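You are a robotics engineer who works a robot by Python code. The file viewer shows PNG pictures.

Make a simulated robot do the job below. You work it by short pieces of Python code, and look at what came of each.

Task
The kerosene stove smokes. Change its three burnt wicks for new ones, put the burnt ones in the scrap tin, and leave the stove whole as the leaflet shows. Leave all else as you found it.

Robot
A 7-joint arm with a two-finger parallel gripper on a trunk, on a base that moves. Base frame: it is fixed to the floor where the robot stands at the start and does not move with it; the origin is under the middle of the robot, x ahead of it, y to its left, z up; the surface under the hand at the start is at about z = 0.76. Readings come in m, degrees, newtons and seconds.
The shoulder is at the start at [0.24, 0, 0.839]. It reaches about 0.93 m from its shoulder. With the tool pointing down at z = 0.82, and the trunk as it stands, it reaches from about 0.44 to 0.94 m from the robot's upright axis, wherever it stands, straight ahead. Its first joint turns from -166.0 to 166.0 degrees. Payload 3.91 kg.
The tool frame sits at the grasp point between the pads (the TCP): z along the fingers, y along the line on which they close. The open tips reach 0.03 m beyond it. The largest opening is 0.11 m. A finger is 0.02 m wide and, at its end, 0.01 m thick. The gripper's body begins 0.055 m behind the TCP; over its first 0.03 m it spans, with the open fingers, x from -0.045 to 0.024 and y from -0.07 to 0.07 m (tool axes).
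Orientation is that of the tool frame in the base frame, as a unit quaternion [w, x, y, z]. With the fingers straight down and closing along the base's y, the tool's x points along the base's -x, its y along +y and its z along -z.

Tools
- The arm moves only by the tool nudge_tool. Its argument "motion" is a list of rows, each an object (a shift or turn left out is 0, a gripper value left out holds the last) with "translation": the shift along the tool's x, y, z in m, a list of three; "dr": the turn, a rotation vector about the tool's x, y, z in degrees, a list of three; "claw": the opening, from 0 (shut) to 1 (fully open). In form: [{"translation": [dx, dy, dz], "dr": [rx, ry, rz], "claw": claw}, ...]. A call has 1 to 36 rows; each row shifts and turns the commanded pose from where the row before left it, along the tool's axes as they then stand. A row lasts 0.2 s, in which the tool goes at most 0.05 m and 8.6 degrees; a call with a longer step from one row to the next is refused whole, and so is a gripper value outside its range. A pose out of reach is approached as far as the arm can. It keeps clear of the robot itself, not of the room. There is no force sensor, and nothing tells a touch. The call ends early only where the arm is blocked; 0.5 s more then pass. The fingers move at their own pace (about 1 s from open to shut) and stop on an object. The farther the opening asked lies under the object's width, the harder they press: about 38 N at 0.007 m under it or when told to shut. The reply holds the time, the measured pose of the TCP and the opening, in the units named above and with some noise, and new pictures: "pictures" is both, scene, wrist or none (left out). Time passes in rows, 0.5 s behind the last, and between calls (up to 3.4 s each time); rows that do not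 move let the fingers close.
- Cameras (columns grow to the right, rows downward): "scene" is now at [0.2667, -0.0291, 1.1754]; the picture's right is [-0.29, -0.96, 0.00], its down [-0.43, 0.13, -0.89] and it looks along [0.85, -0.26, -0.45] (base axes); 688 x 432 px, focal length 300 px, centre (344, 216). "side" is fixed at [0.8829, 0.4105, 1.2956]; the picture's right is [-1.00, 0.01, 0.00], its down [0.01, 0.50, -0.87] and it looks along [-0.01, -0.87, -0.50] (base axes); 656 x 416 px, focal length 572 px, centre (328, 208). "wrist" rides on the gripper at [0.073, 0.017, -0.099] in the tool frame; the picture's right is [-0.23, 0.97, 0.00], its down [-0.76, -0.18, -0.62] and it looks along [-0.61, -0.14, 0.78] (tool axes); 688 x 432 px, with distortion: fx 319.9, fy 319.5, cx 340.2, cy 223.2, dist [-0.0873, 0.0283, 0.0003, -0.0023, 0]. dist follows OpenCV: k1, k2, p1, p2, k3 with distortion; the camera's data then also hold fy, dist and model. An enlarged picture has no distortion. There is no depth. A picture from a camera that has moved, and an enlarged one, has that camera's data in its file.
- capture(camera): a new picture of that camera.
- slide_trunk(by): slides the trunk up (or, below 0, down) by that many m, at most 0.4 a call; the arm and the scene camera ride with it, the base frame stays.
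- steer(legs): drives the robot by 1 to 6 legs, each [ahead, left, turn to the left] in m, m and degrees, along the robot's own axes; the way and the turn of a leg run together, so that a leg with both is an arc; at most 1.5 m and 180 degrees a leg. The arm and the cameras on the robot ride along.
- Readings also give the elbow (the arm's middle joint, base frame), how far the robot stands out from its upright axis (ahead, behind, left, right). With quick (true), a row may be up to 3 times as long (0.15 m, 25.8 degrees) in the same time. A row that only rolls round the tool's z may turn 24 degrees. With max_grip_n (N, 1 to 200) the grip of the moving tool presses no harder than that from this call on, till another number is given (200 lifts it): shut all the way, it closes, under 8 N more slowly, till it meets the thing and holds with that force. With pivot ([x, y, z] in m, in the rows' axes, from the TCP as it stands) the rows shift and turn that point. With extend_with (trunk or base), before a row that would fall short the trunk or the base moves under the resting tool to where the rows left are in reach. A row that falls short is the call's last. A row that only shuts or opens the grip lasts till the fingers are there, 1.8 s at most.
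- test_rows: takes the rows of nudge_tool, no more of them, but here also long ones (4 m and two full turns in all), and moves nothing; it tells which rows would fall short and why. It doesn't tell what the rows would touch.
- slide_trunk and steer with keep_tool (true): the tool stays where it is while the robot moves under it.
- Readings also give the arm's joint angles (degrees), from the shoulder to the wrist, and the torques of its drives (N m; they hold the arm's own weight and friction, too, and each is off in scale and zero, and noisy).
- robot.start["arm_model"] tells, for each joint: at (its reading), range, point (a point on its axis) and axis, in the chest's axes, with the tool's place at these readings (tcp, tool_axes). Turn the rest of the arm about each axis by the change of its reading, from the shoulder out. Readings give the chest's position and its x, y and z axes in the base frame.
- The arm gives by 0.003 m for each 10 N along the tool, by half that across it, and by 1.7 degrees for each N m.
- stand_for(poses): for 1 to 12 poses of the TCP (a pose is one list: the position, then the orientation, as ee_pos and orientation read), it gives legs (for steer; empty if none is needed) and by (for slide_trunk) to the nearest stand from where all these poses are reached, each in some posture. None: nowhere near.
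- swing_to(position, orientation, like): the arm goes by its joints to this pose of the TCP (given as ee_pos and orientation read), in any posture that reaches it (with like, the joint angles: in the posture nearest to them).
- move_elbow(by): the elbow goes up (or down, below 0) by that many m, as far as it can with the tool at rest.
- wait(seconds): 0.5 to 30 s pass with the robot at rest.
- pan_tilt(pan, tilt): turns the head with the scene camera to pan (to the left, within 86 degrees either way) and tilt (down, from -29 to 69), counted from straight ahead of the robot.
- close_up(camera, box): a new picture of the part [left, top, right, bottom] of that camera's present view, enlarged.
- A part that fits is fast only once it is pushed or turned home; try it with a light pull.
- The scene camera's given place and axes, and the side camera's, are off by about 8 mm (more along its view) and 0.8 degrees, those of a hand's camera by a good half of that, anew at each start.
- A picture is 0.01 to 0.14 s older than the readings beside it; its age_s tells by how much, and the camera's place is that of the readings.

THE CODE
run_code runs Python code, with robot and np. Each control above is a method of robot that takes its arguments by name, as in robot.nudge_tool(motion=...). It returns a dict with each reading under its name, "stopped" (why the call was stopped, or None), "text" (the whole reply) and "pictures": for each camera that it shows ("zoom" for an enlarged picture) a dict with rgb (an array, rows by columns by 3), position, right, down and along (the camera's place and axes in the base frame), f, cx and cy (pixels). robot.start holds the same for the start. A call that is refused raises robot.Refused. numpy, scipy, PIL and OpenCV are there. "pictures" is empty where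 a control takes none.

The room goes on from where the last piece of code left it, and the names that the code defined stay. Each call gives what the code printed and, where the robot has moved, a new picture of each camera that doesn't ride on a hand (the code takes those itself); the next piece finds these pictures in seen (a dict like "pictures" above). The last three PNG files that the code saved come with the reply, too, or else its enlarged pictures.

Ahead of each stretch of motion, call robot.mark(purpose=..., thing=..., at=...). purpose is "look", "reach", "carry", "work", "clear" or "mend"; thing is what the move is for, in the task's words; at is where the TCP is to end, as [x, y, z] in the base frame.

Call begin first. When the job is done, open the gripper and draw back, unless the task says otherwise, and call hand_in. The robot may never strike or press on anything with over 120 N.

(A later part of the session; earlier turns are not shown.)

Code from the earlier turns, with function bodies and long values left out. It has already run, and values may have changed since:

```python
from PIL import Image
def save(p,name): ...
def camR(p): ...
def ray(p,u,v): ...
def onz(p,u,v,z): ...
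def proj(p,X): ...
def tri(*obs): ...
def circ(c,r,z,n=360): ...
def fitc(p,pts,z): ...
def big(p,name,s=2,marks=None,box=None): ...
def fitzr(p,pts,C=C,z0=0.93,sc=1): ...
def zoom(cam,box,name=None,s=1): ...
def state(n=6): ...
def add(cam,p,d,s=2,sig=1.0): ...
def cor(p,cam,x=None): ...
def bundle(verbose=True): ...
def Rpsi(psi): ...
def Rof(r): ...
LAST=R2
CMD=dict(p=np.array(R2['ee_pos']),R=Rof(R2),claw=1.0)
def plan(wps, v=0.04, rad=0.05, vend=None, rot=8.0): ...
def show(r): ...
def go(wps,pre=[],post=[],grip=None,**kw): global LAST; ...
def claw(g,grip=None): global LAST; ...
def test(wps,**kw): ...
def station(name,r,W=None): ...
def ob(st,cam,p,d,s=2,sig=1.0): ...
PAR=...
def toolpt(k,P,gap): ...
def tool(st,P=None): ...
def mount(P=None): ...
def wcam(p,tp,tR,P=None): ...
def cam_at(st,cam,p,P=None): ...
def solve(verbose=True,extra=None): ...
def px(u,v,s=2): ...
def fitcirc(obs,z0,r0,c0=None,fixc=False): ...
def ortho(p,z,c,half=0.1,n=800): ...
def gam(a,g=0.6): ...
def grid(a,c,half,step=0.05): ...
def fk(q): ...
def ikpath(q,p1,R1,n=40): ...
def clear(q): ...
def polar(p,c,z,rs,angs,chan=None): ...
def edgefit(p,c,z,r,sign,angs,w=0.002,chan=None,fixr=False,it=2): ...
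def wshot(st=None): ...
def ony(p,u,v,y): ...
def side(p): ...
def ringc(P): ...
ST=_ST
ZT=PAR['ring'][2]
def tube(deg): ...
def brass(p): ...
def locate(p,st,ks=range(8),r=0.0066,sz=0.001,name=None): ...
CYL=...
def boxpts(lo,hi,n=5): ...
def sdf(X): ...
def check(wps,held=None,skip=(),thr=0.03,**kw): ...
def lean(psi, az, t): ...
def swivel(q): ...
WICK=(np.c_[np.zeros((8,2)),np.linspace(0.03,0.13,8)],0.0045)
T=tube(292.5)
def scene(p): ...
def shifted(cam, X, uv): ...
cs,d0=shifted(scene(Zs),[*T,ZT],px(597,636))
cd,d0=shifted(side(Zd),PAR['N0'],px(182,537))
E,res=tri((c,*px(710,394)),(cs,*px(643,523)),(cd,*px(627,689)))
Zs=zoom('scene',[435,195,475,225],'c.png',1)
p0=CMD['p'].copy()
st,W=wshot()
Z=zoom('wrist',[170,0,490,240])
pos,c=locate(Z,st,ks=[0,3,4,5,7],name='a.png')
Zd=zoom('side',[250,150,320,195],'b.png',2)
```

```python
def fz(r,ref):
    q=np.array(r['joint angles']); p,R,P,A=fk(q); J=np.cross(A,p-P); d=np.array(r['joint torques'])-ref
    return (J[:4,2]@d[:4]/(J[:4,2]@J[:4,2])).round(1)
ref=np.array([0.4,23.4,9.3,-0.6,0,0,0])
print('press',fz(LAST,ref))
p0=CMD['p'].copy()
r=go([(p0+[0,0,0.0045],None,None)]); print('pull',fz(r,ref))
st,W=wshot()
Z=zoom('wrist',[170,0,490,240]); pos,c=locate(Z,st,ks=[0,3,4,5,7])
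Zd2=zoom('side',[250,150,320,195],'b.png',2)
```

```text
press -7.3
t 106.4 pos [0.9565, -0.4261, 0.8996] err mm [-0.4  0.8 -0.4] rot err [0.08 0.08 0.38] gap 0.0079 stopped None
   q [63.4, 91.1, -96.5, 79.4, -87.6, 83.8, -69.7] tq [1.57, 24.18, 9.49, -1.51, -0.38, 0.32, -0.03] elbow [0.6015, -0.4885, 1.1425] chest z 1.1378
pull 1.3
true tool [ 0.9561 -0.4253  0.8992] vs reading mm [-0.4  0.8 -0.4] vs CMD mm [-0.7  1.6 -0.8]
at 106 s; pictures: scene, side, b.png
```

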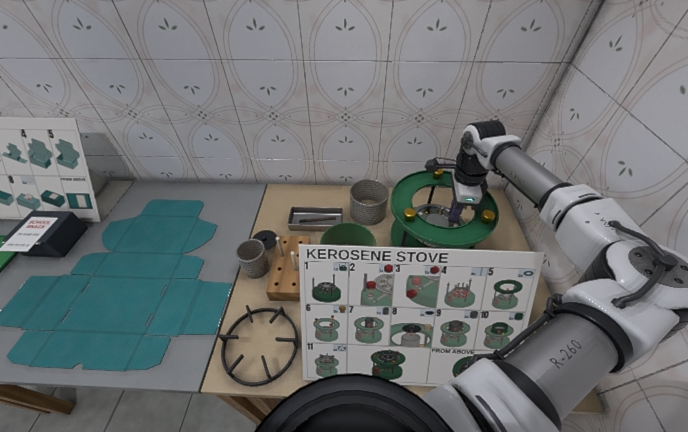

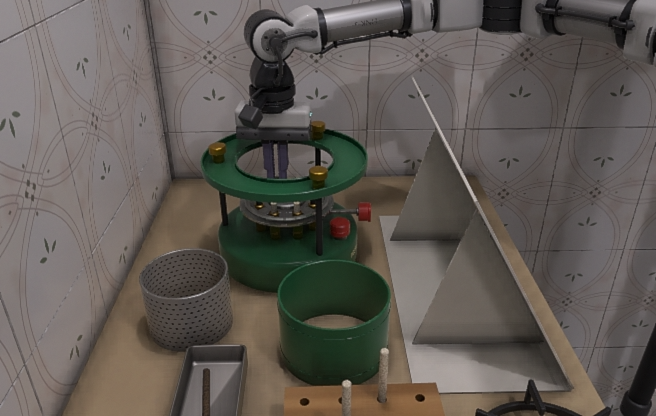

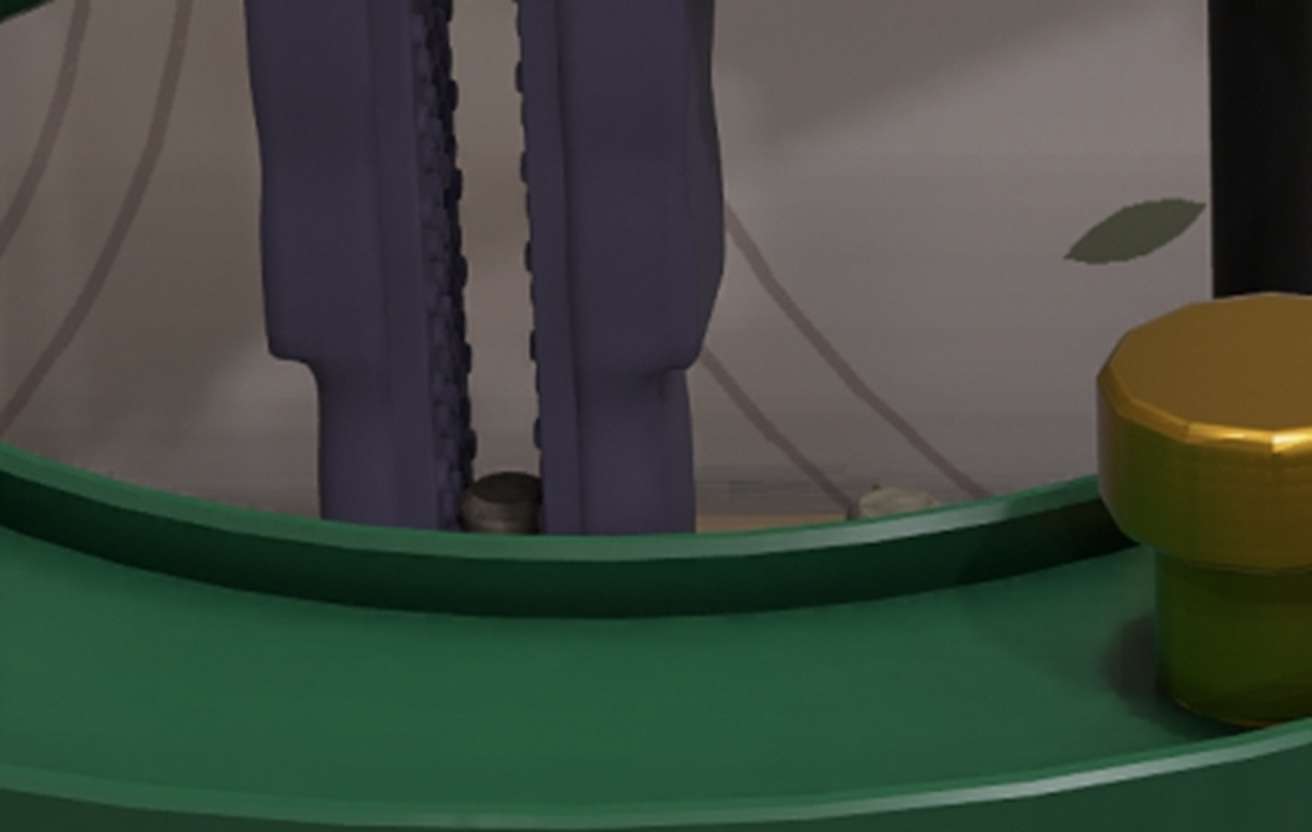

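```python
go([([p0[0]+0.0004,p0[1],0.918],None,None)],v=0.012)
r=go([([p0[0]+0.0004,p0[1],0.903],None,None),([p0[0]+0.0004,p0[1],0.8935],None,None)],v=[0.012,0.005],rad=0); print('press',fz(r,ref))
Zd2=zoom('side',[250,150,320,195])
r=go([([p0[0]+0.0004,p0[1],0.8980],None,None)]); print('relaxed',fz(r,ref))
robot.mark(purpose='clear',thing='first new wick',at=[T[0],T[1],0.98])
claw(0.18)
st,W=wshot()
Z=zoom('wrist',[170,0,490,240]); pos,c=locate(Z,st,ks=[0,3,4,5,6,7],name='a.png')
Zd3=zoom('side',[250,150,320,195])
Image.fromarray(np.vstack([Zd2['rgb'][180:330],Zd3['rgb'][180:330]])).resize((1312,600)).save('b.png')
```

```text
t 107.3 pos [0.9566, -0.4265, 0.9175] err mm [-0.7  0.4 -0.5] rot err [0.   0.   0.38] gap 0.0079 stopped None
   q [63.4, 92.5, -95.5, 79.6, -86.5, 85.2, -69.7] tq [0.92, 23.72, 9.49, -0.42, 0.09, 0.19, -0.01] elbow [0.6018, -0.4856, 1.1528] chest z 1.1378
t 108.5 pos [0.9571, -0.4263, 0.8975] err mm [-0.2  0.6  4. ] rot err [0.   0.   0.38] gap 0.0079 stopped None
   q [63.2, 91.0, -96.8, 79.4, -87.8, 83.6, -69.5] tq [-0.1, 17.92, 5.59, -0.57, -0.09, -0.09, -0.04] elbow [0.6033, -0.4908, 1.1419] chest z 1.1381
press -11.0
t 108.9 pos [0.9573, -0.4264, 0.8975] err mm [ 0.   0.5 -0.5] rot err [0.   0.   0.38] gap 0.0079 stopped None
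   q [63.2, 91.1, -96.7, 79.5, -87.7, 83.7, -69.5] tq [1.18, 22.91, 9.11, 0.49, 0.32, 0.28, 0.07] elbow [0.6033, -0.4908, 1.1419] chest z 1.1377
relaxed -0.9
t 109.7 pos [0.9561, -0.4253, 0.8981] err mm [-1.2  1.6  0.1] rot err [0.   0.   0.38] gap 0.0204 stopped None
   q [63.2, 91.2, -96.7, 79.5, -87.6, 83.7, -69.5] tq [0.43, 22.54, 9.22, -0.22, 0.07, 0.1, 0.03] elbow [0.6031, -0.4903, 1.1425] chest z 1.1378
true tool [ 0.9564 -0.4243  0.8989] vs reading mm [0.3 1.  0.8] vs CMD mm [-0.8  2.6  0.9]
at 110 s; pictures: scene, side, a.png, b.png
```

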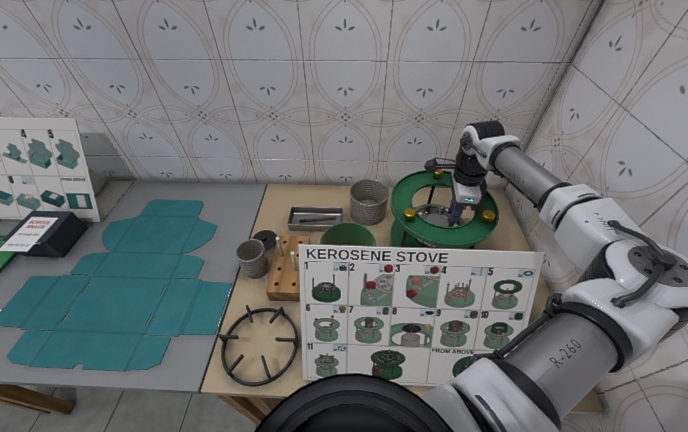

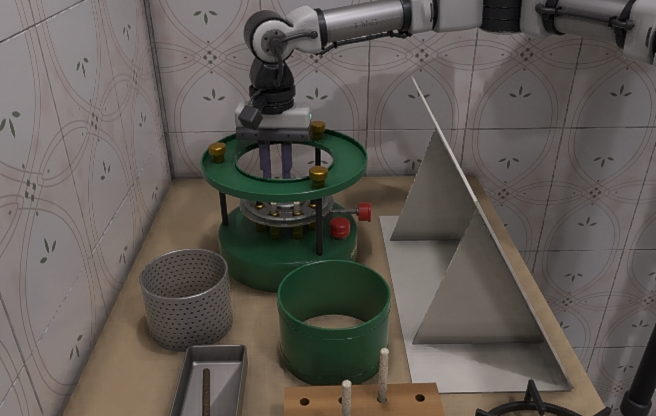

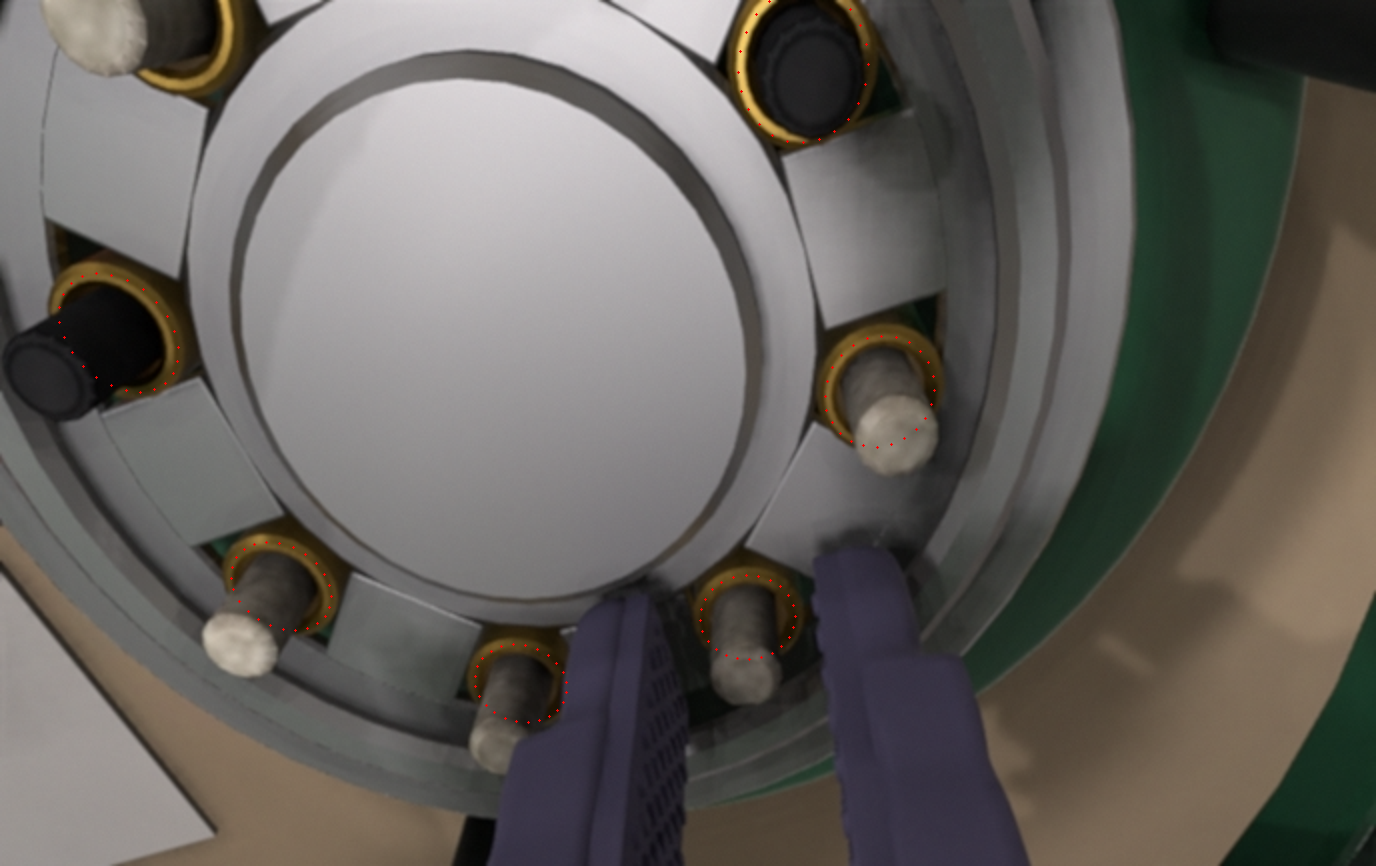

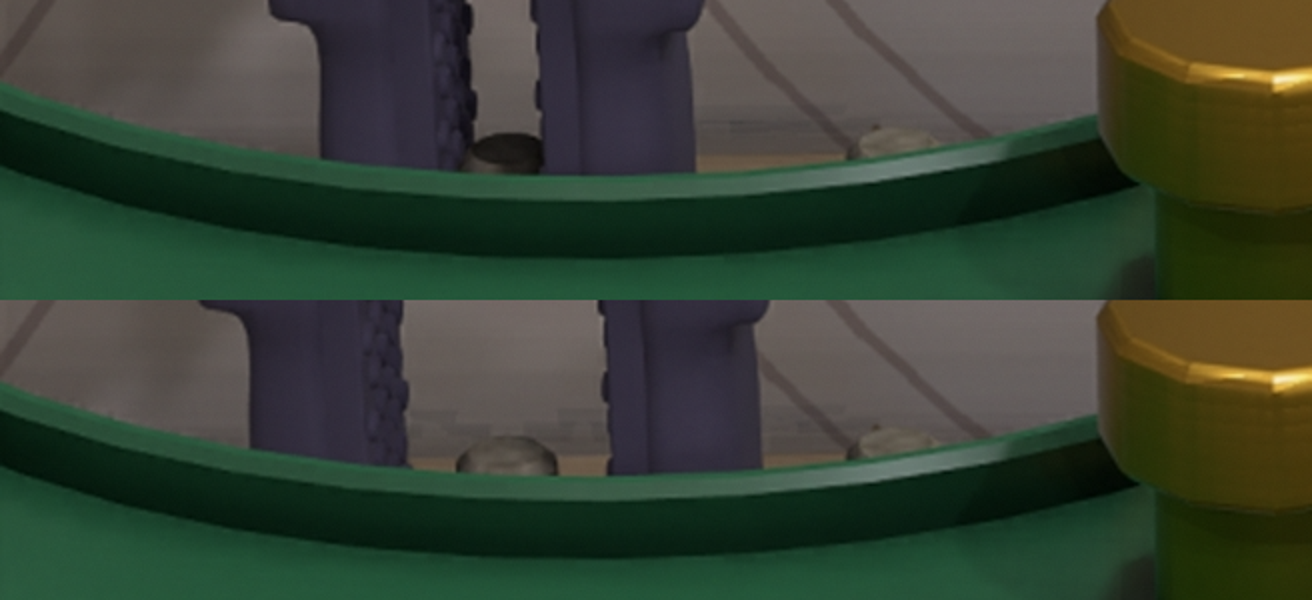

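```python
T=tube(157.5)
robot.mark(purpose='reach',thing='second burnt wick',at=[T[0],T[1],0.8975])
p0=CMD['p'].copy()
wps=[([p0[0],p0[1],0.935],None,None),([T[0]+0.002,T[1]-0.002,0.945],-45,0.19),([T[0]+0.0015,T[1]-0.0018,0.922],None,None)]
kw=dict(v=[0.025,0.03,0.02],rad=[0.012,0.012])
check(wps,skip=[('fing','plate')],**kw)
go(wps,**kw)
print(clear(LAST['joint angles']),swivel(LAST['joint angles']))
st,W=wshot()
Z=zoom('wrist',[190,60,510,290]); pos,c=locate(Z,st,ks=[0,1,4,5,6,7],name='a.png')
Zd=zoom('side',[235,90,385,240],'b.png',2)
```

```text
10 rows; end q [  70.   93.  -94.   99.  -88.   85. -106.] {('body', 'plate'): (0.029, 0), ('body', 'N0'): (0.023, 0), ('body', 'N240'): (0.016, 0)}
every row is in reach
t 112.2 pos [0.8989, -0.3672, 0.9202] err mm [-0.   0.4 -1.8] rot err [-0.11  0.04  0.23] gap 0.0212 stopped None
   q [69.7, 93.3, -94.6, 98.7, -87.4, 85.0, -106.6] tq [0.62, 19.59, 9.86, 0.17, -0.02, 0.05, 0.04] elbow [0.5669, -0.5099, 1.1569] chest z 1.1378
(np.float64(0.114), array([ 0.5694, -0.5071,  1.1569])) 5.5
true tool [ 0.8991 -0.3672  0.9217] vs reading mm [ 0.2 -0.   1.5] vs CMD mm [ 0.2  0.4 -0.3]
at 112 s; pictures: scene, side, a.png, b.png
```

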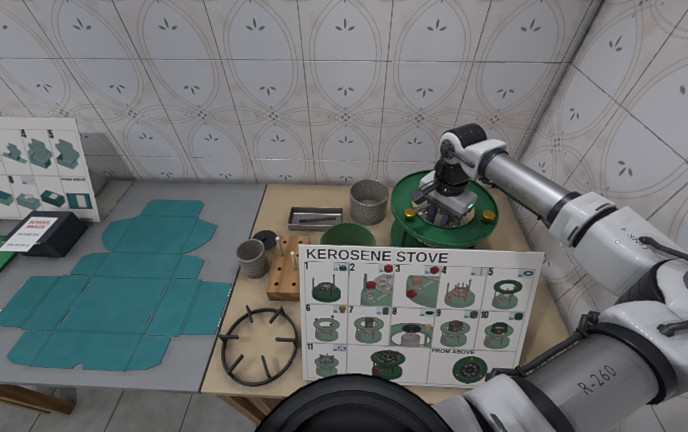

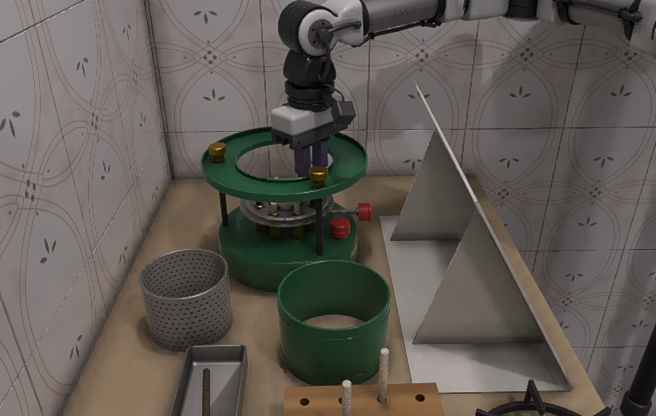

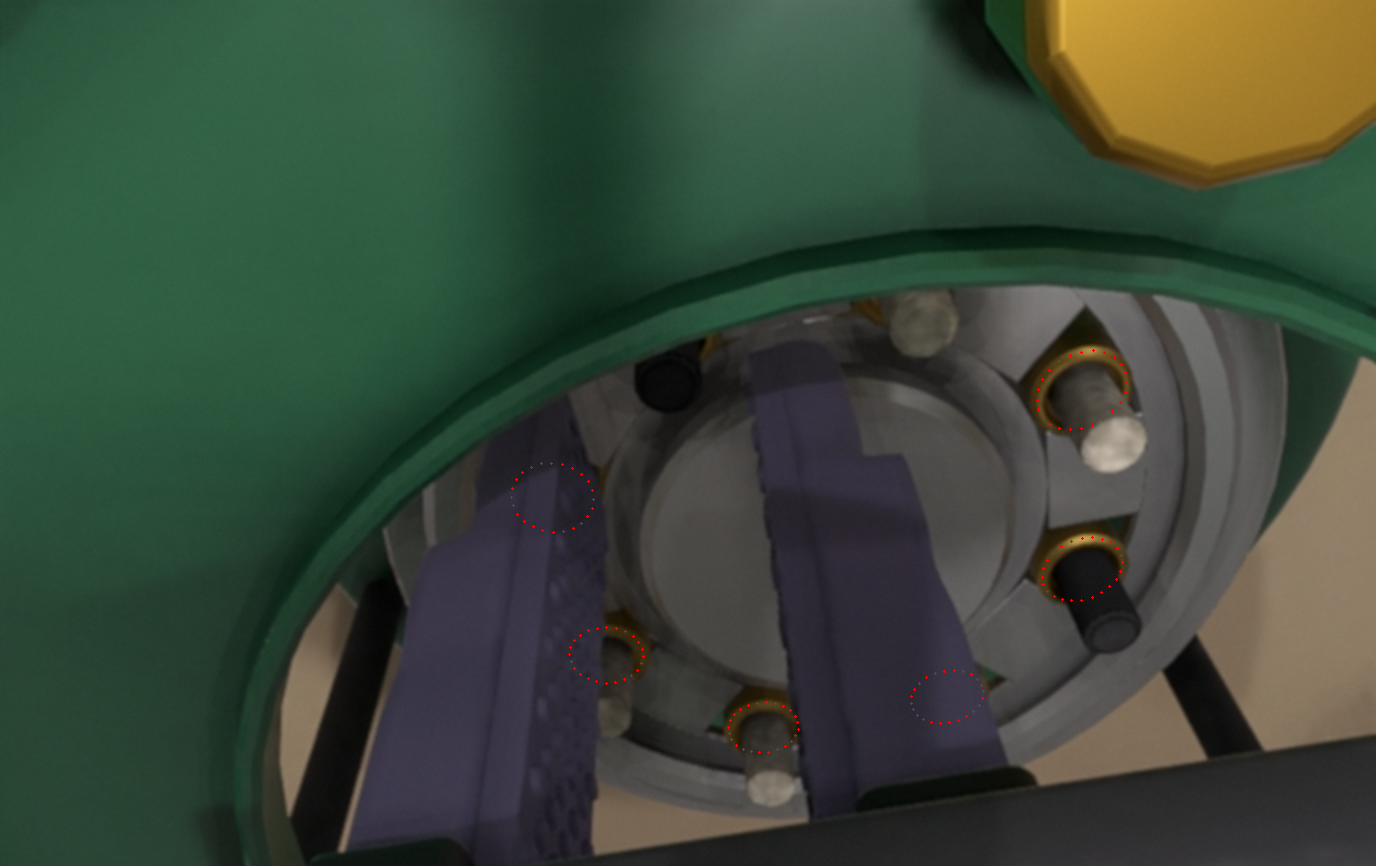

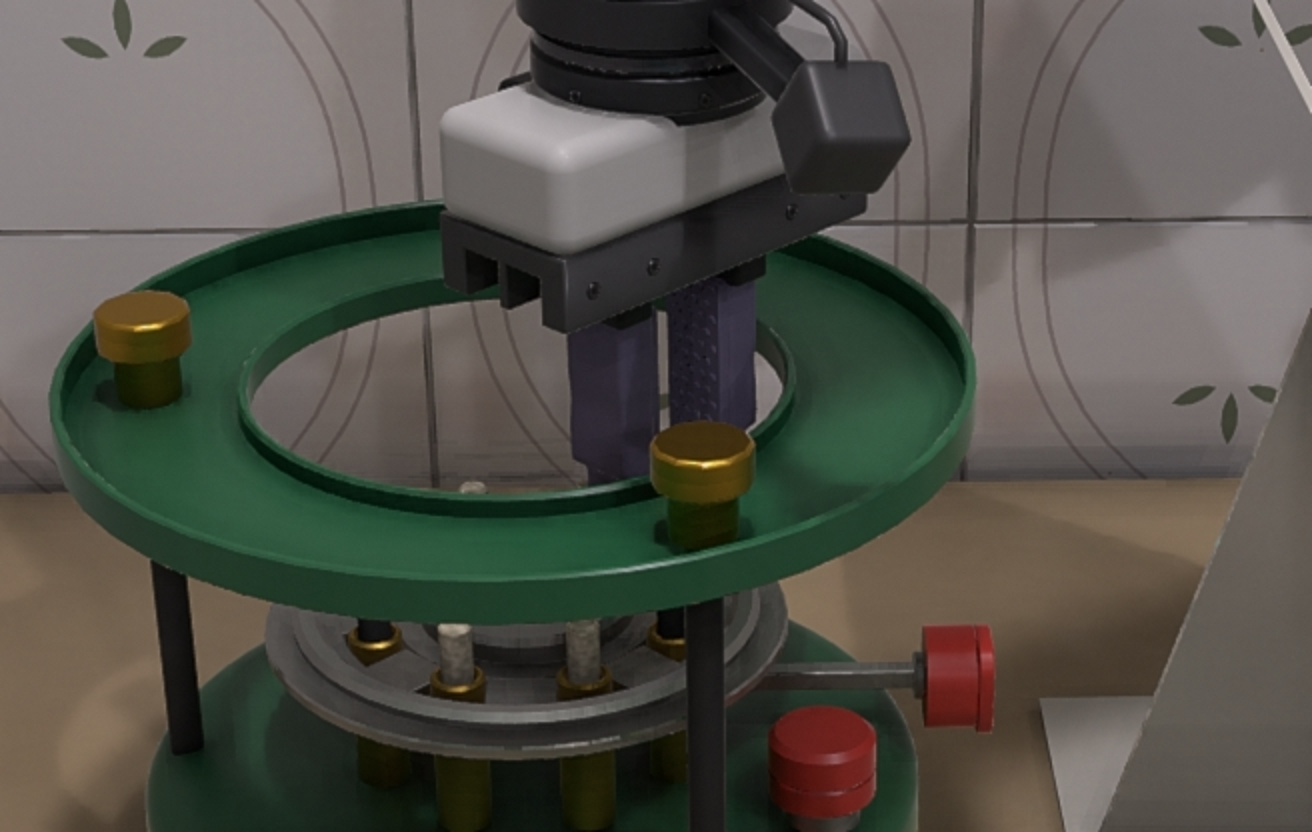

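```python
print(onz(c,*px(668,381),0.8795),T)
go([([CMD['p'][0]-0.0009,CMD['p'][1]+0.0007,0.898],None,None)],v=0.014)
ref2=np.array(LAST['joint torques'])
r=claw(0.0,grip=25); print(fz(r,ref2))
Za=zoom('side',[280,190,340,228])
robot.mark(purpose='work',thing='second burnt wick, pulled out of its tube',at=[T[0],T[1],1.10])
p0=CMD['p'].copy()
r=go([(p0+[0,0,0.002],None,None)]); print('pull',fz(r,ref2))
Zb=zoom('side',[280,190,340,228])
Image.fromarray(np.vstack([Za['rgb'][:260],Zb['rgb'][:260]])).resize((1312,1040)).save('b.png')
```

```text
[ 0.8973 -0.3655  0.8795] [ 0.8974 -0.3658]
t 113.0 pos [0.8993, -0.367, 0.8978] err mm [ 1.3 -0.1 -0.2] rot err [0.04 0.11 0.08] gap 0.0212 stopped None
   q [69.4, 91.7, -96.6, 98.6, -89.3, 83.3, -106.3] tq [0.46, 20.65, 10.04, 0.4, -0.08, 0.0, 0.05] elbow [0.5695, -0.5086, 1.1452] chest z 1.1378
t 114.2 pos [0.8993, -0.3669, 0.8979] err mm [ 1.3  0.  -0.1] rot err [0.   0.   0.08] gap 0.0076 stopped None
   q [69.4, 91.7, -96.6, 98.6, -89.3, 83.3, -106.3] tq [0.43, 20.25, 9.91, 0.02, 0.04, 0.07, 0.02] elbow [0.5695, -0.5086, 1.1452] chest z 1.1378
-0.7
t 114.7 pos [0.8988, -0.3657, 0.9007] err mm [0.8 1.2 0.7] rot err [0.   0.   0.08] gap 0.0076 stopped None
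   q [69.5, 91.8, -96.5, 98.6, -89.1, 83.4, -106.3] tq [0.42, 20.54, 9.84, -0.03, 0.16, 0.15, 0.01] elbow [0.5683, -0.5083, 1.1449] chest z 1.1379
pull -0.4
at 115 s; pictures: scene, side, b.png
```

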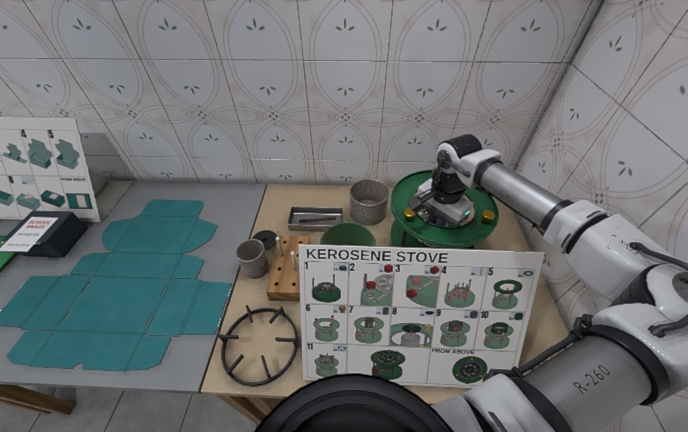

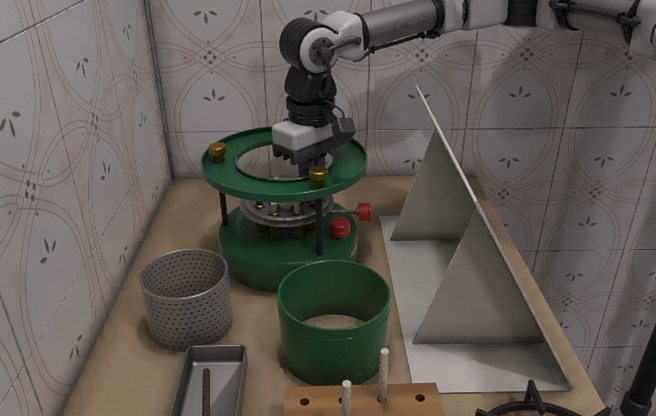

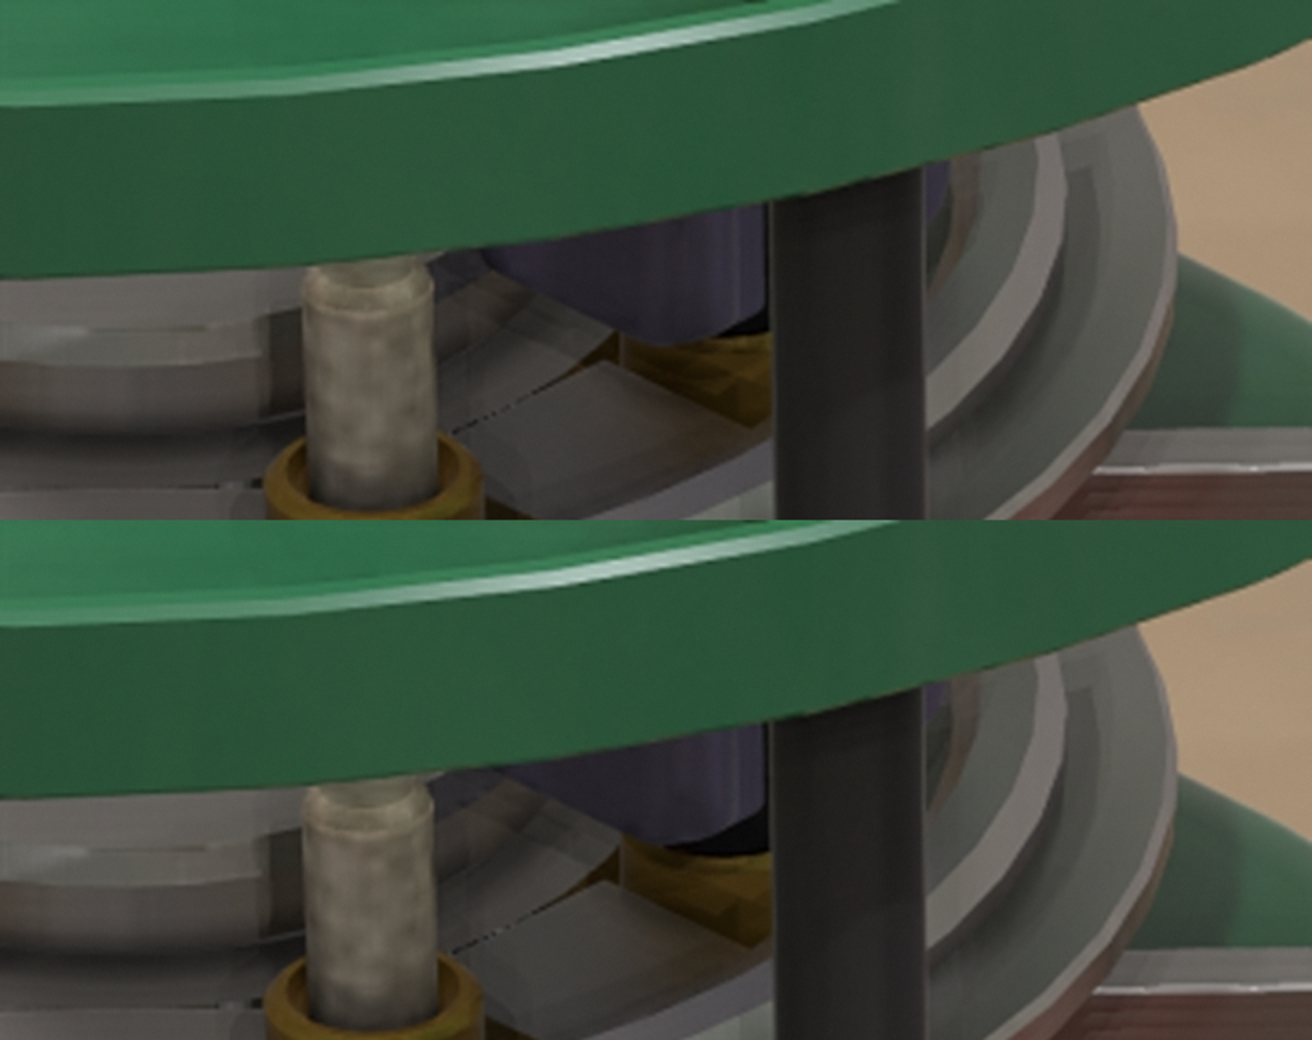

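```python
def to_tin(name,endp,az,pre):
    Rt=lean(-90,az,43); pt=np.array(endp)-Rt[:,2]*0.130
    robot.mark(purpose='carry',thing=name+', to the scrap tin',at=pt.round(3).tolist())
    wps=pre+[(pt+[0,0,0.09],lean(-90,az,38),None),(pt+[0,0,0.04],Rt,None)]
    kw=dict(v=[0.045]*len(pre)+[0.048,0.03],rad=[0.03]+[0.07]*(len(pre)-1)+[0.03])
    check(wps,held=WICK,skip=[('held','tin'),('held','plate'),('held','tank')],**kw)
    go(wps,**kw)
    cl=clear(LAST['joint angles']); print(cl,swivel(LAST['joint angles']))
    st,W=wshot(); big(W,'a.png',1)
    return pt,cl[0]
go([(p0+[0,0,0.11],None,None)],v=0.03)
pt,cl=to_tin('second burnt wick',[1.007,-0.115,0.772],95,[(p0+[0,0,0.215],None,None),([0.975,-0.17,1.105],lean(-80,98,12),None)])
```

```text
t 116.2 pos [0.8983, -0.3685, 1.006] err mm [ 0.3 -1.6 -2. ] rot err [ 0.11 -0.04  0.08] gap 0.0076 stopped None
   q [70.0, 98.6, -87.1, 97.8, -81.1, 91.7, -107.1] tq [-0.3, 19.47, 9.32, -1.29, -0.04, 0.15, -0.05] elbow [0.5626, -0.5032, 1.1961] chest z 1.1409
14 rows; end q [   0.   98. -119.   62.  -95.  104.  -32.] {}
every row is in reach
t 119.4 pos [0.9973, -0.0258, 0.9066] err mm [-2.   0.9 -0.5] rot err [-0.12  0.15  0.11] gap 0.0076 stopped None
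   q [-0.2, 97.8, -118.6, 62.4, -94.7, 103.7, -32.2] tq [0.72, 26.25, 6.43, -3.37, -0.66, 0.59, 0.02] elbow [0.77, -0.1511, 1.1726] chest z 1.1409
(np.float64(0.139), array([ 0.7694, -0.1492,  1.1711])) 28.7
at 119 s; pictures: scene, side, a.png
```

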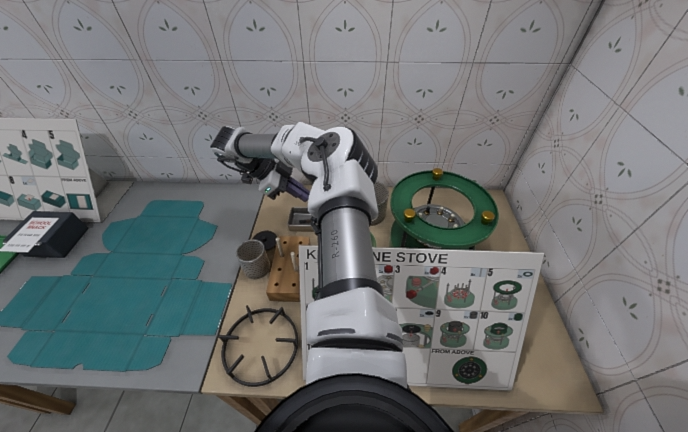

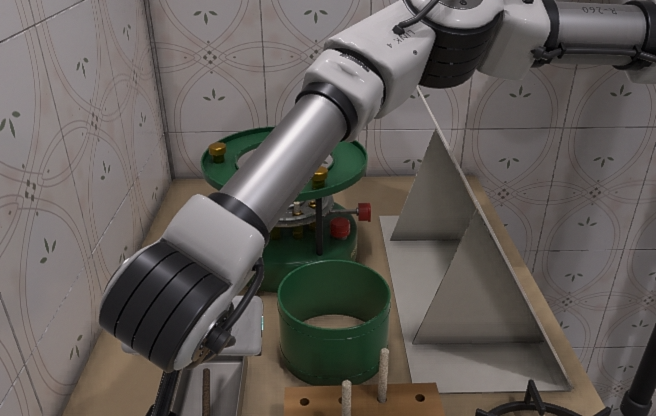

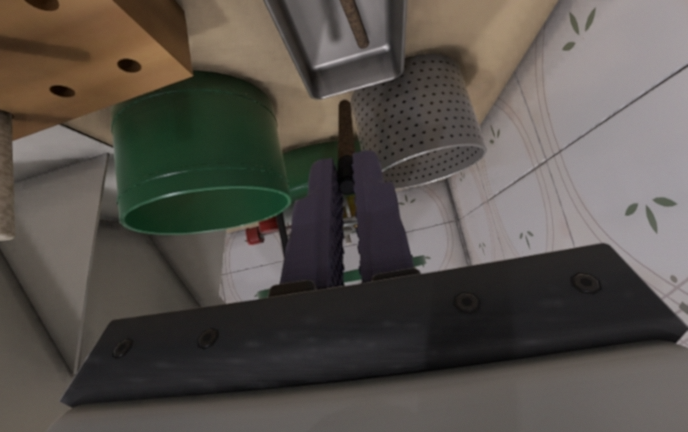

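```python
go([(pt,None,None)],v=0.02)
robot.mark(purpose='clear',thing='second burnt wick',at=pt.round(3).tolist())
claw(0.22)
st,W=wshot(); big(W,'b.png',1)
w=PAR['wB'].copy()
robot.mark(purpose='reach',thing='second new wick',at=[w[0],w[1],0.892])
wps=[([0.965,-0.015,0.93],lean(-88,98,22),0.2),([w[0]+0.002,w[1]-0.001,0.96],-85,None),([w[0]+0.002,w[1]-0.001,0.918],None,None)]
kw=dict(v=[0.04,0.04,0.02],rad=[0.04,0.025])
check(wps,**kw); go(wps,**kw)
print(clear(LAST['joint angles']),swivel(LAST['joint angles']))
st,W=wshot(); Z=zoom('wrist',[280,90,410,205]); c=cam_at(st,'wrist',Z); tp=ST[st]['p']
big(c,'a.png',2,marks=[(circ(tp,0.0045,w[2],24),'red'),(circ(tp,0.0052,0.8046,24),'cyan')])
```

```text
t 120.3 pos [0.9976, -0.0249, 0.8677] err mm [-1.7  1.8  0.6] rot err [0.03 0.15 0.12] gap 0.0076 stopped None
   q [-1.2, 94.2, -120.1, 60.3, -96.1, 101.3, -31.3] tq [0.92, 26.59, 5.87, -2.99, -0.74, 0.63, 0.04] elbow [0.7695, -0.1448, 1.1515] chest z 1.1409
t 121.1 pos [0.9975, -0.025, 0.8677] err mm [-1.8  1.7  0.6] rot err [0.02 0.21 0.27] gap 0.0245 stopped None
   q [-1.2, 94.2, -120.1, 60.3, -96.1, 101.2, -31.3] tq [0.39, 26.2, 6.04, -3.67, -0.63, 0.72, 0.05] elbow [0.7695, -0.1448, 1.1515] chest z 1.1409
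9 rows; end q [ 29.  98. -98. 105. -85.  80. -20.] {('fing', 'wB'): (0.013, 8)}
every row is in reach
t 123.6 pos [0.863, 0.0096, 0.9171] err mm [-1.9 -0.4 -0.9] rot err [0.16 0.01 0.27] gap 0.0215 stopped None
   q [28.9, 97.5, -98.5, 105.6, -84.9, 79.7, -19.9] tq [-0.46, 18.68, 9.53, -1.24, -0.03, -0.01, -0.06] elbow [0.7399, -0.326, 1.1838] chest z 1.1409
(np.float64(0.14), array([ 0.741 , -0.3238,  1.1808])) 11.1
at 124 s; pictures: scene, side, b.png, a.png
```

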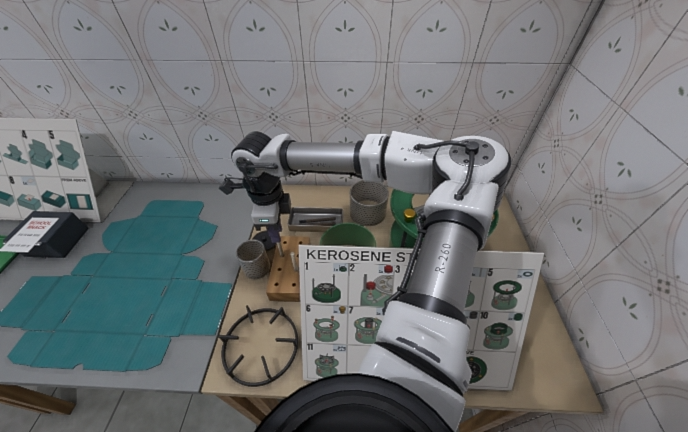

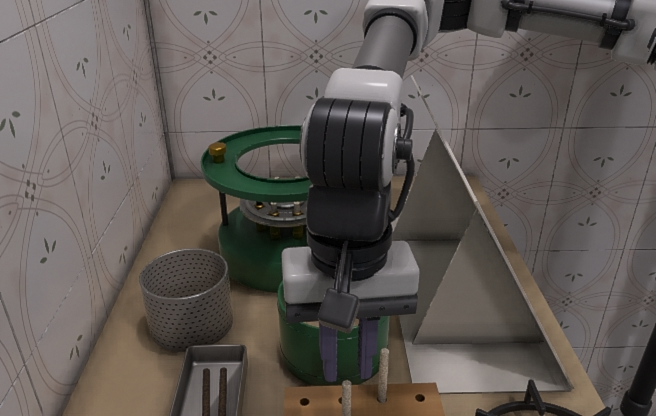

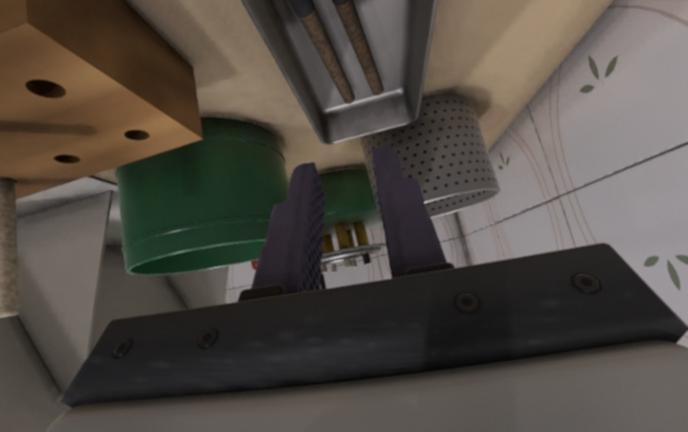

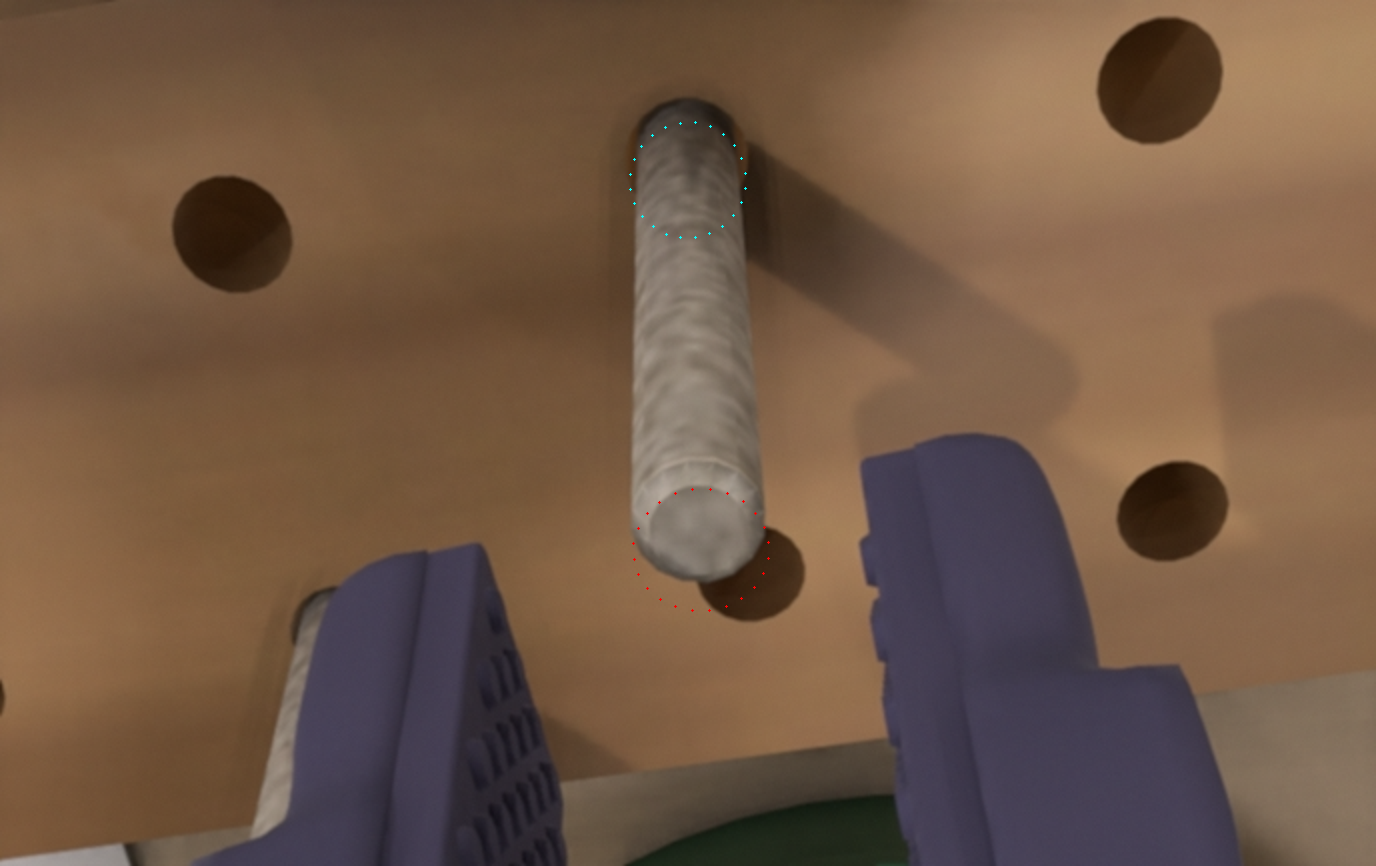

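```python
wt=onz(c,*px(699,533),w[2]); d=wt[:2]-tp[:2]; print(wt,d)
go([(np.r_[CMD['p'][:2]+d,0.8925],None,0.15)],v=0.014)
claw(0.0,grip=25)
T=tube(157.5)
robot.mark(purpose='carry',thing='second new wick, into the empty tube',at=[T[0],T[1],0.897])
p0=CMD['p'].copy()
wps=[(p0+[0,0,0.05],None,None),([p0[0]+0.008,p0[1]-0.03,1.10],-78,None),([T[0]-0.0003,T[1]-0.0003,1.115],-45,None),([T[0]-0.0003,T[1]-0.0003,1.02],None,None)]
kw=dict(v=[0.025,0.045,0.048,0.03],rad=[0.0,0.08,0.025])
CYL.pop('wB')
check(wps,held=WICK,skip=[('held','block'),('held','table'),('held','plate')],**kw)
go(wps,**kw)
print(clear(LAST['joint angles']),swivel(LAST['joint angles']))
st,W=wshot()
Z=zoom('wrist',[280,40,460,210]); pos,c=locate(Z,st,ks=range(8),name='a.png')
Zd=zoom('side',[255,90,365,228],'b.png',2)
Zs=zoom('scene',[400,160,480,240],'c.png',1)
```

```text
[0.8631 0.0109 0.8745] [0.0001 0.0013]
t 124.5 pos [0.8623, 0.012, 0.8928] err mm [-2.7  0.7  0.3] rot err [0.16 0.01 0.27] gap 0.0165 stopped None
   q [28.2, 95.7, -100.8, 105.1, -87.1, 77.9, -19.5] tq [0.65, 18.99, 9.62, 0.38, -0.11, -0.02, 0.06] elbow [0.7415, -0.3206, 1.168] chest z 1.1409
t 125.5 pos [0.8622, 0.012, 0.8927] err mm [-2.8  0.7  0.2] rot err [0.16 0.01 0.27] gap 0.0073 stopped None
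   q [28.2, 95.7, -100.8, 105.1, -87.1, 77.9, -19.4] tq [0.29, 19.23, 9.27, -0.89, 0.04, 0.09, -0.02] elbow [0.7415, -0.3206, 1.168] chest z 1.1409
17 rows; end q [  70.   94.  -81.   98.  -84.   98. -106.] {('held', 'N120'): (0.023, 11)}
every row is in reach
t 129.3 pos [0.8968, -0.3671, 1.019] err mm [-0.3 -1.  -1. ] rot err [-0.21  0.09  0.23] gap 0.0073 stopped None
   q [69.8, 96.7, -83.8, 97.7, -82.7, 95.4, -106.8] tq [0.42, 20.23, 9.98, -0.58, 0.08, 0.08, 0.02] elbow [0.5639, -0.5074, 1.1886] chest z 1.1412
(np.float64(0.174), array([ 0.5679, -0.5051,  1.1848])) 1.0
true tool [ 0.8962 -0.3671  1.0198] vs reading mm [-0.6  0.   0.8] vs CMD mm [-0.9 -1.  -0.2]
at 129 s; pictures: scene, side, a.png, b.png, c.png
```

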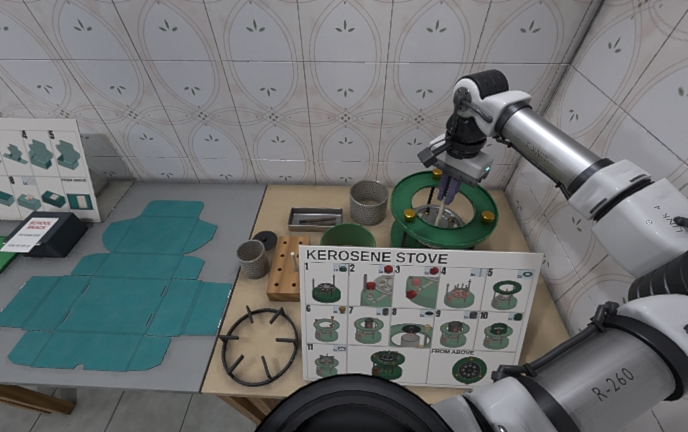

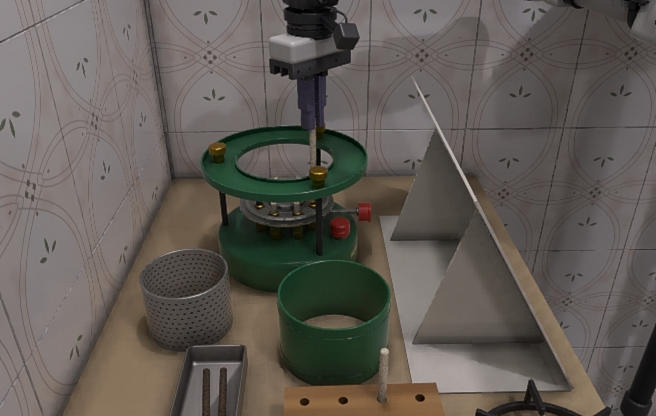

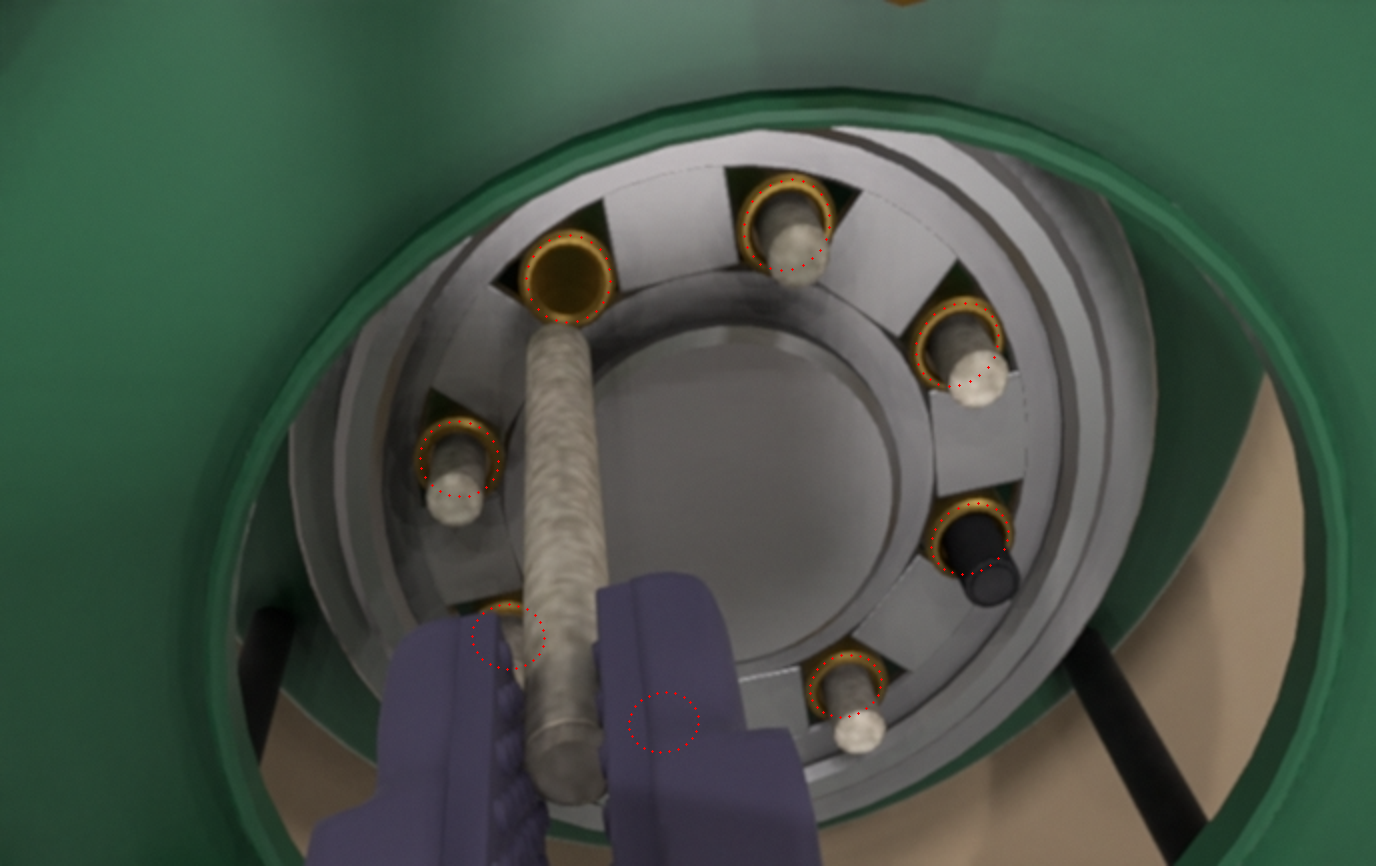

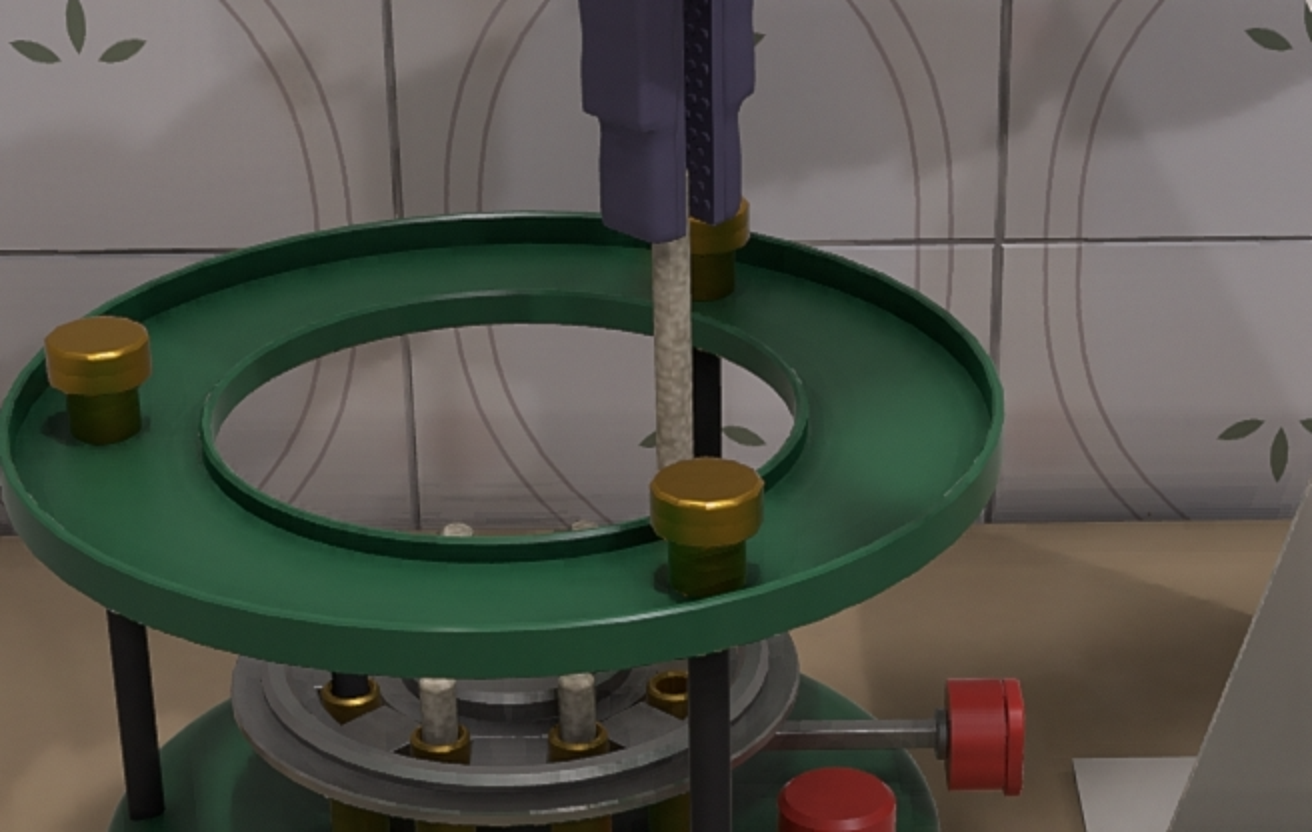

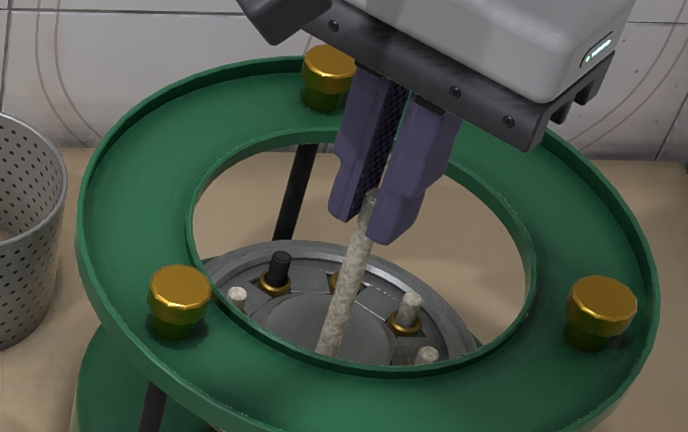

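```python
E=onz(c,*px(558,353),pos[2]-0.1268); top=onz(c,*px(570,766),pos[2]-0.019); print((E[:2]-T)*1000,(top[:2]-T)*1000)
d=T-E[:2]
go([([CMD['p'][0]+d[0],CMD['p'][1]+d[1],CMD['p'][2]-(E[2]-0.8658)],None,None)],v=0.016)
st,W=wshot()
Z=zoom('wrist',[280,60,420,180]); pos,c=locate(Z,st,ks=range(8))
big(c,'a.png',2,marks=[(circ(T,0.0066,ZT,24),'red'),(circ(T,0.0043,pos[2]-0.1268,24),'cyan')])
Zd=zoom('side',[280,190,340,228],'b.png',1)
```

```text
[-1.004  -1.9936] [-0.9535 -1.9921]
t 130.3 pos [0.898, -0.3637, 0.9909] err mm [-0.1  0.4 -1.9] rot err [-0.21  0.09  0.08] gap 0.0073 stopped None
   q [69.9, 94.8, -86.0, 98.9, -84.8, 93.4, -106.0] tq [0.3, 19.92, 9.77, -0.37, 0.06, 0.09, 0.0] elbow [0.5655, -0.5072, 1.1725] chest z 1.1412
true tool [ 0.8963 -0.3637  0.9917] vs reading mm [-1.7 -0.   0.8] vs CMD mm [-1.9  0.4 -1.1]
at 130 s; pictures: scene, side, a.png, b.png
```

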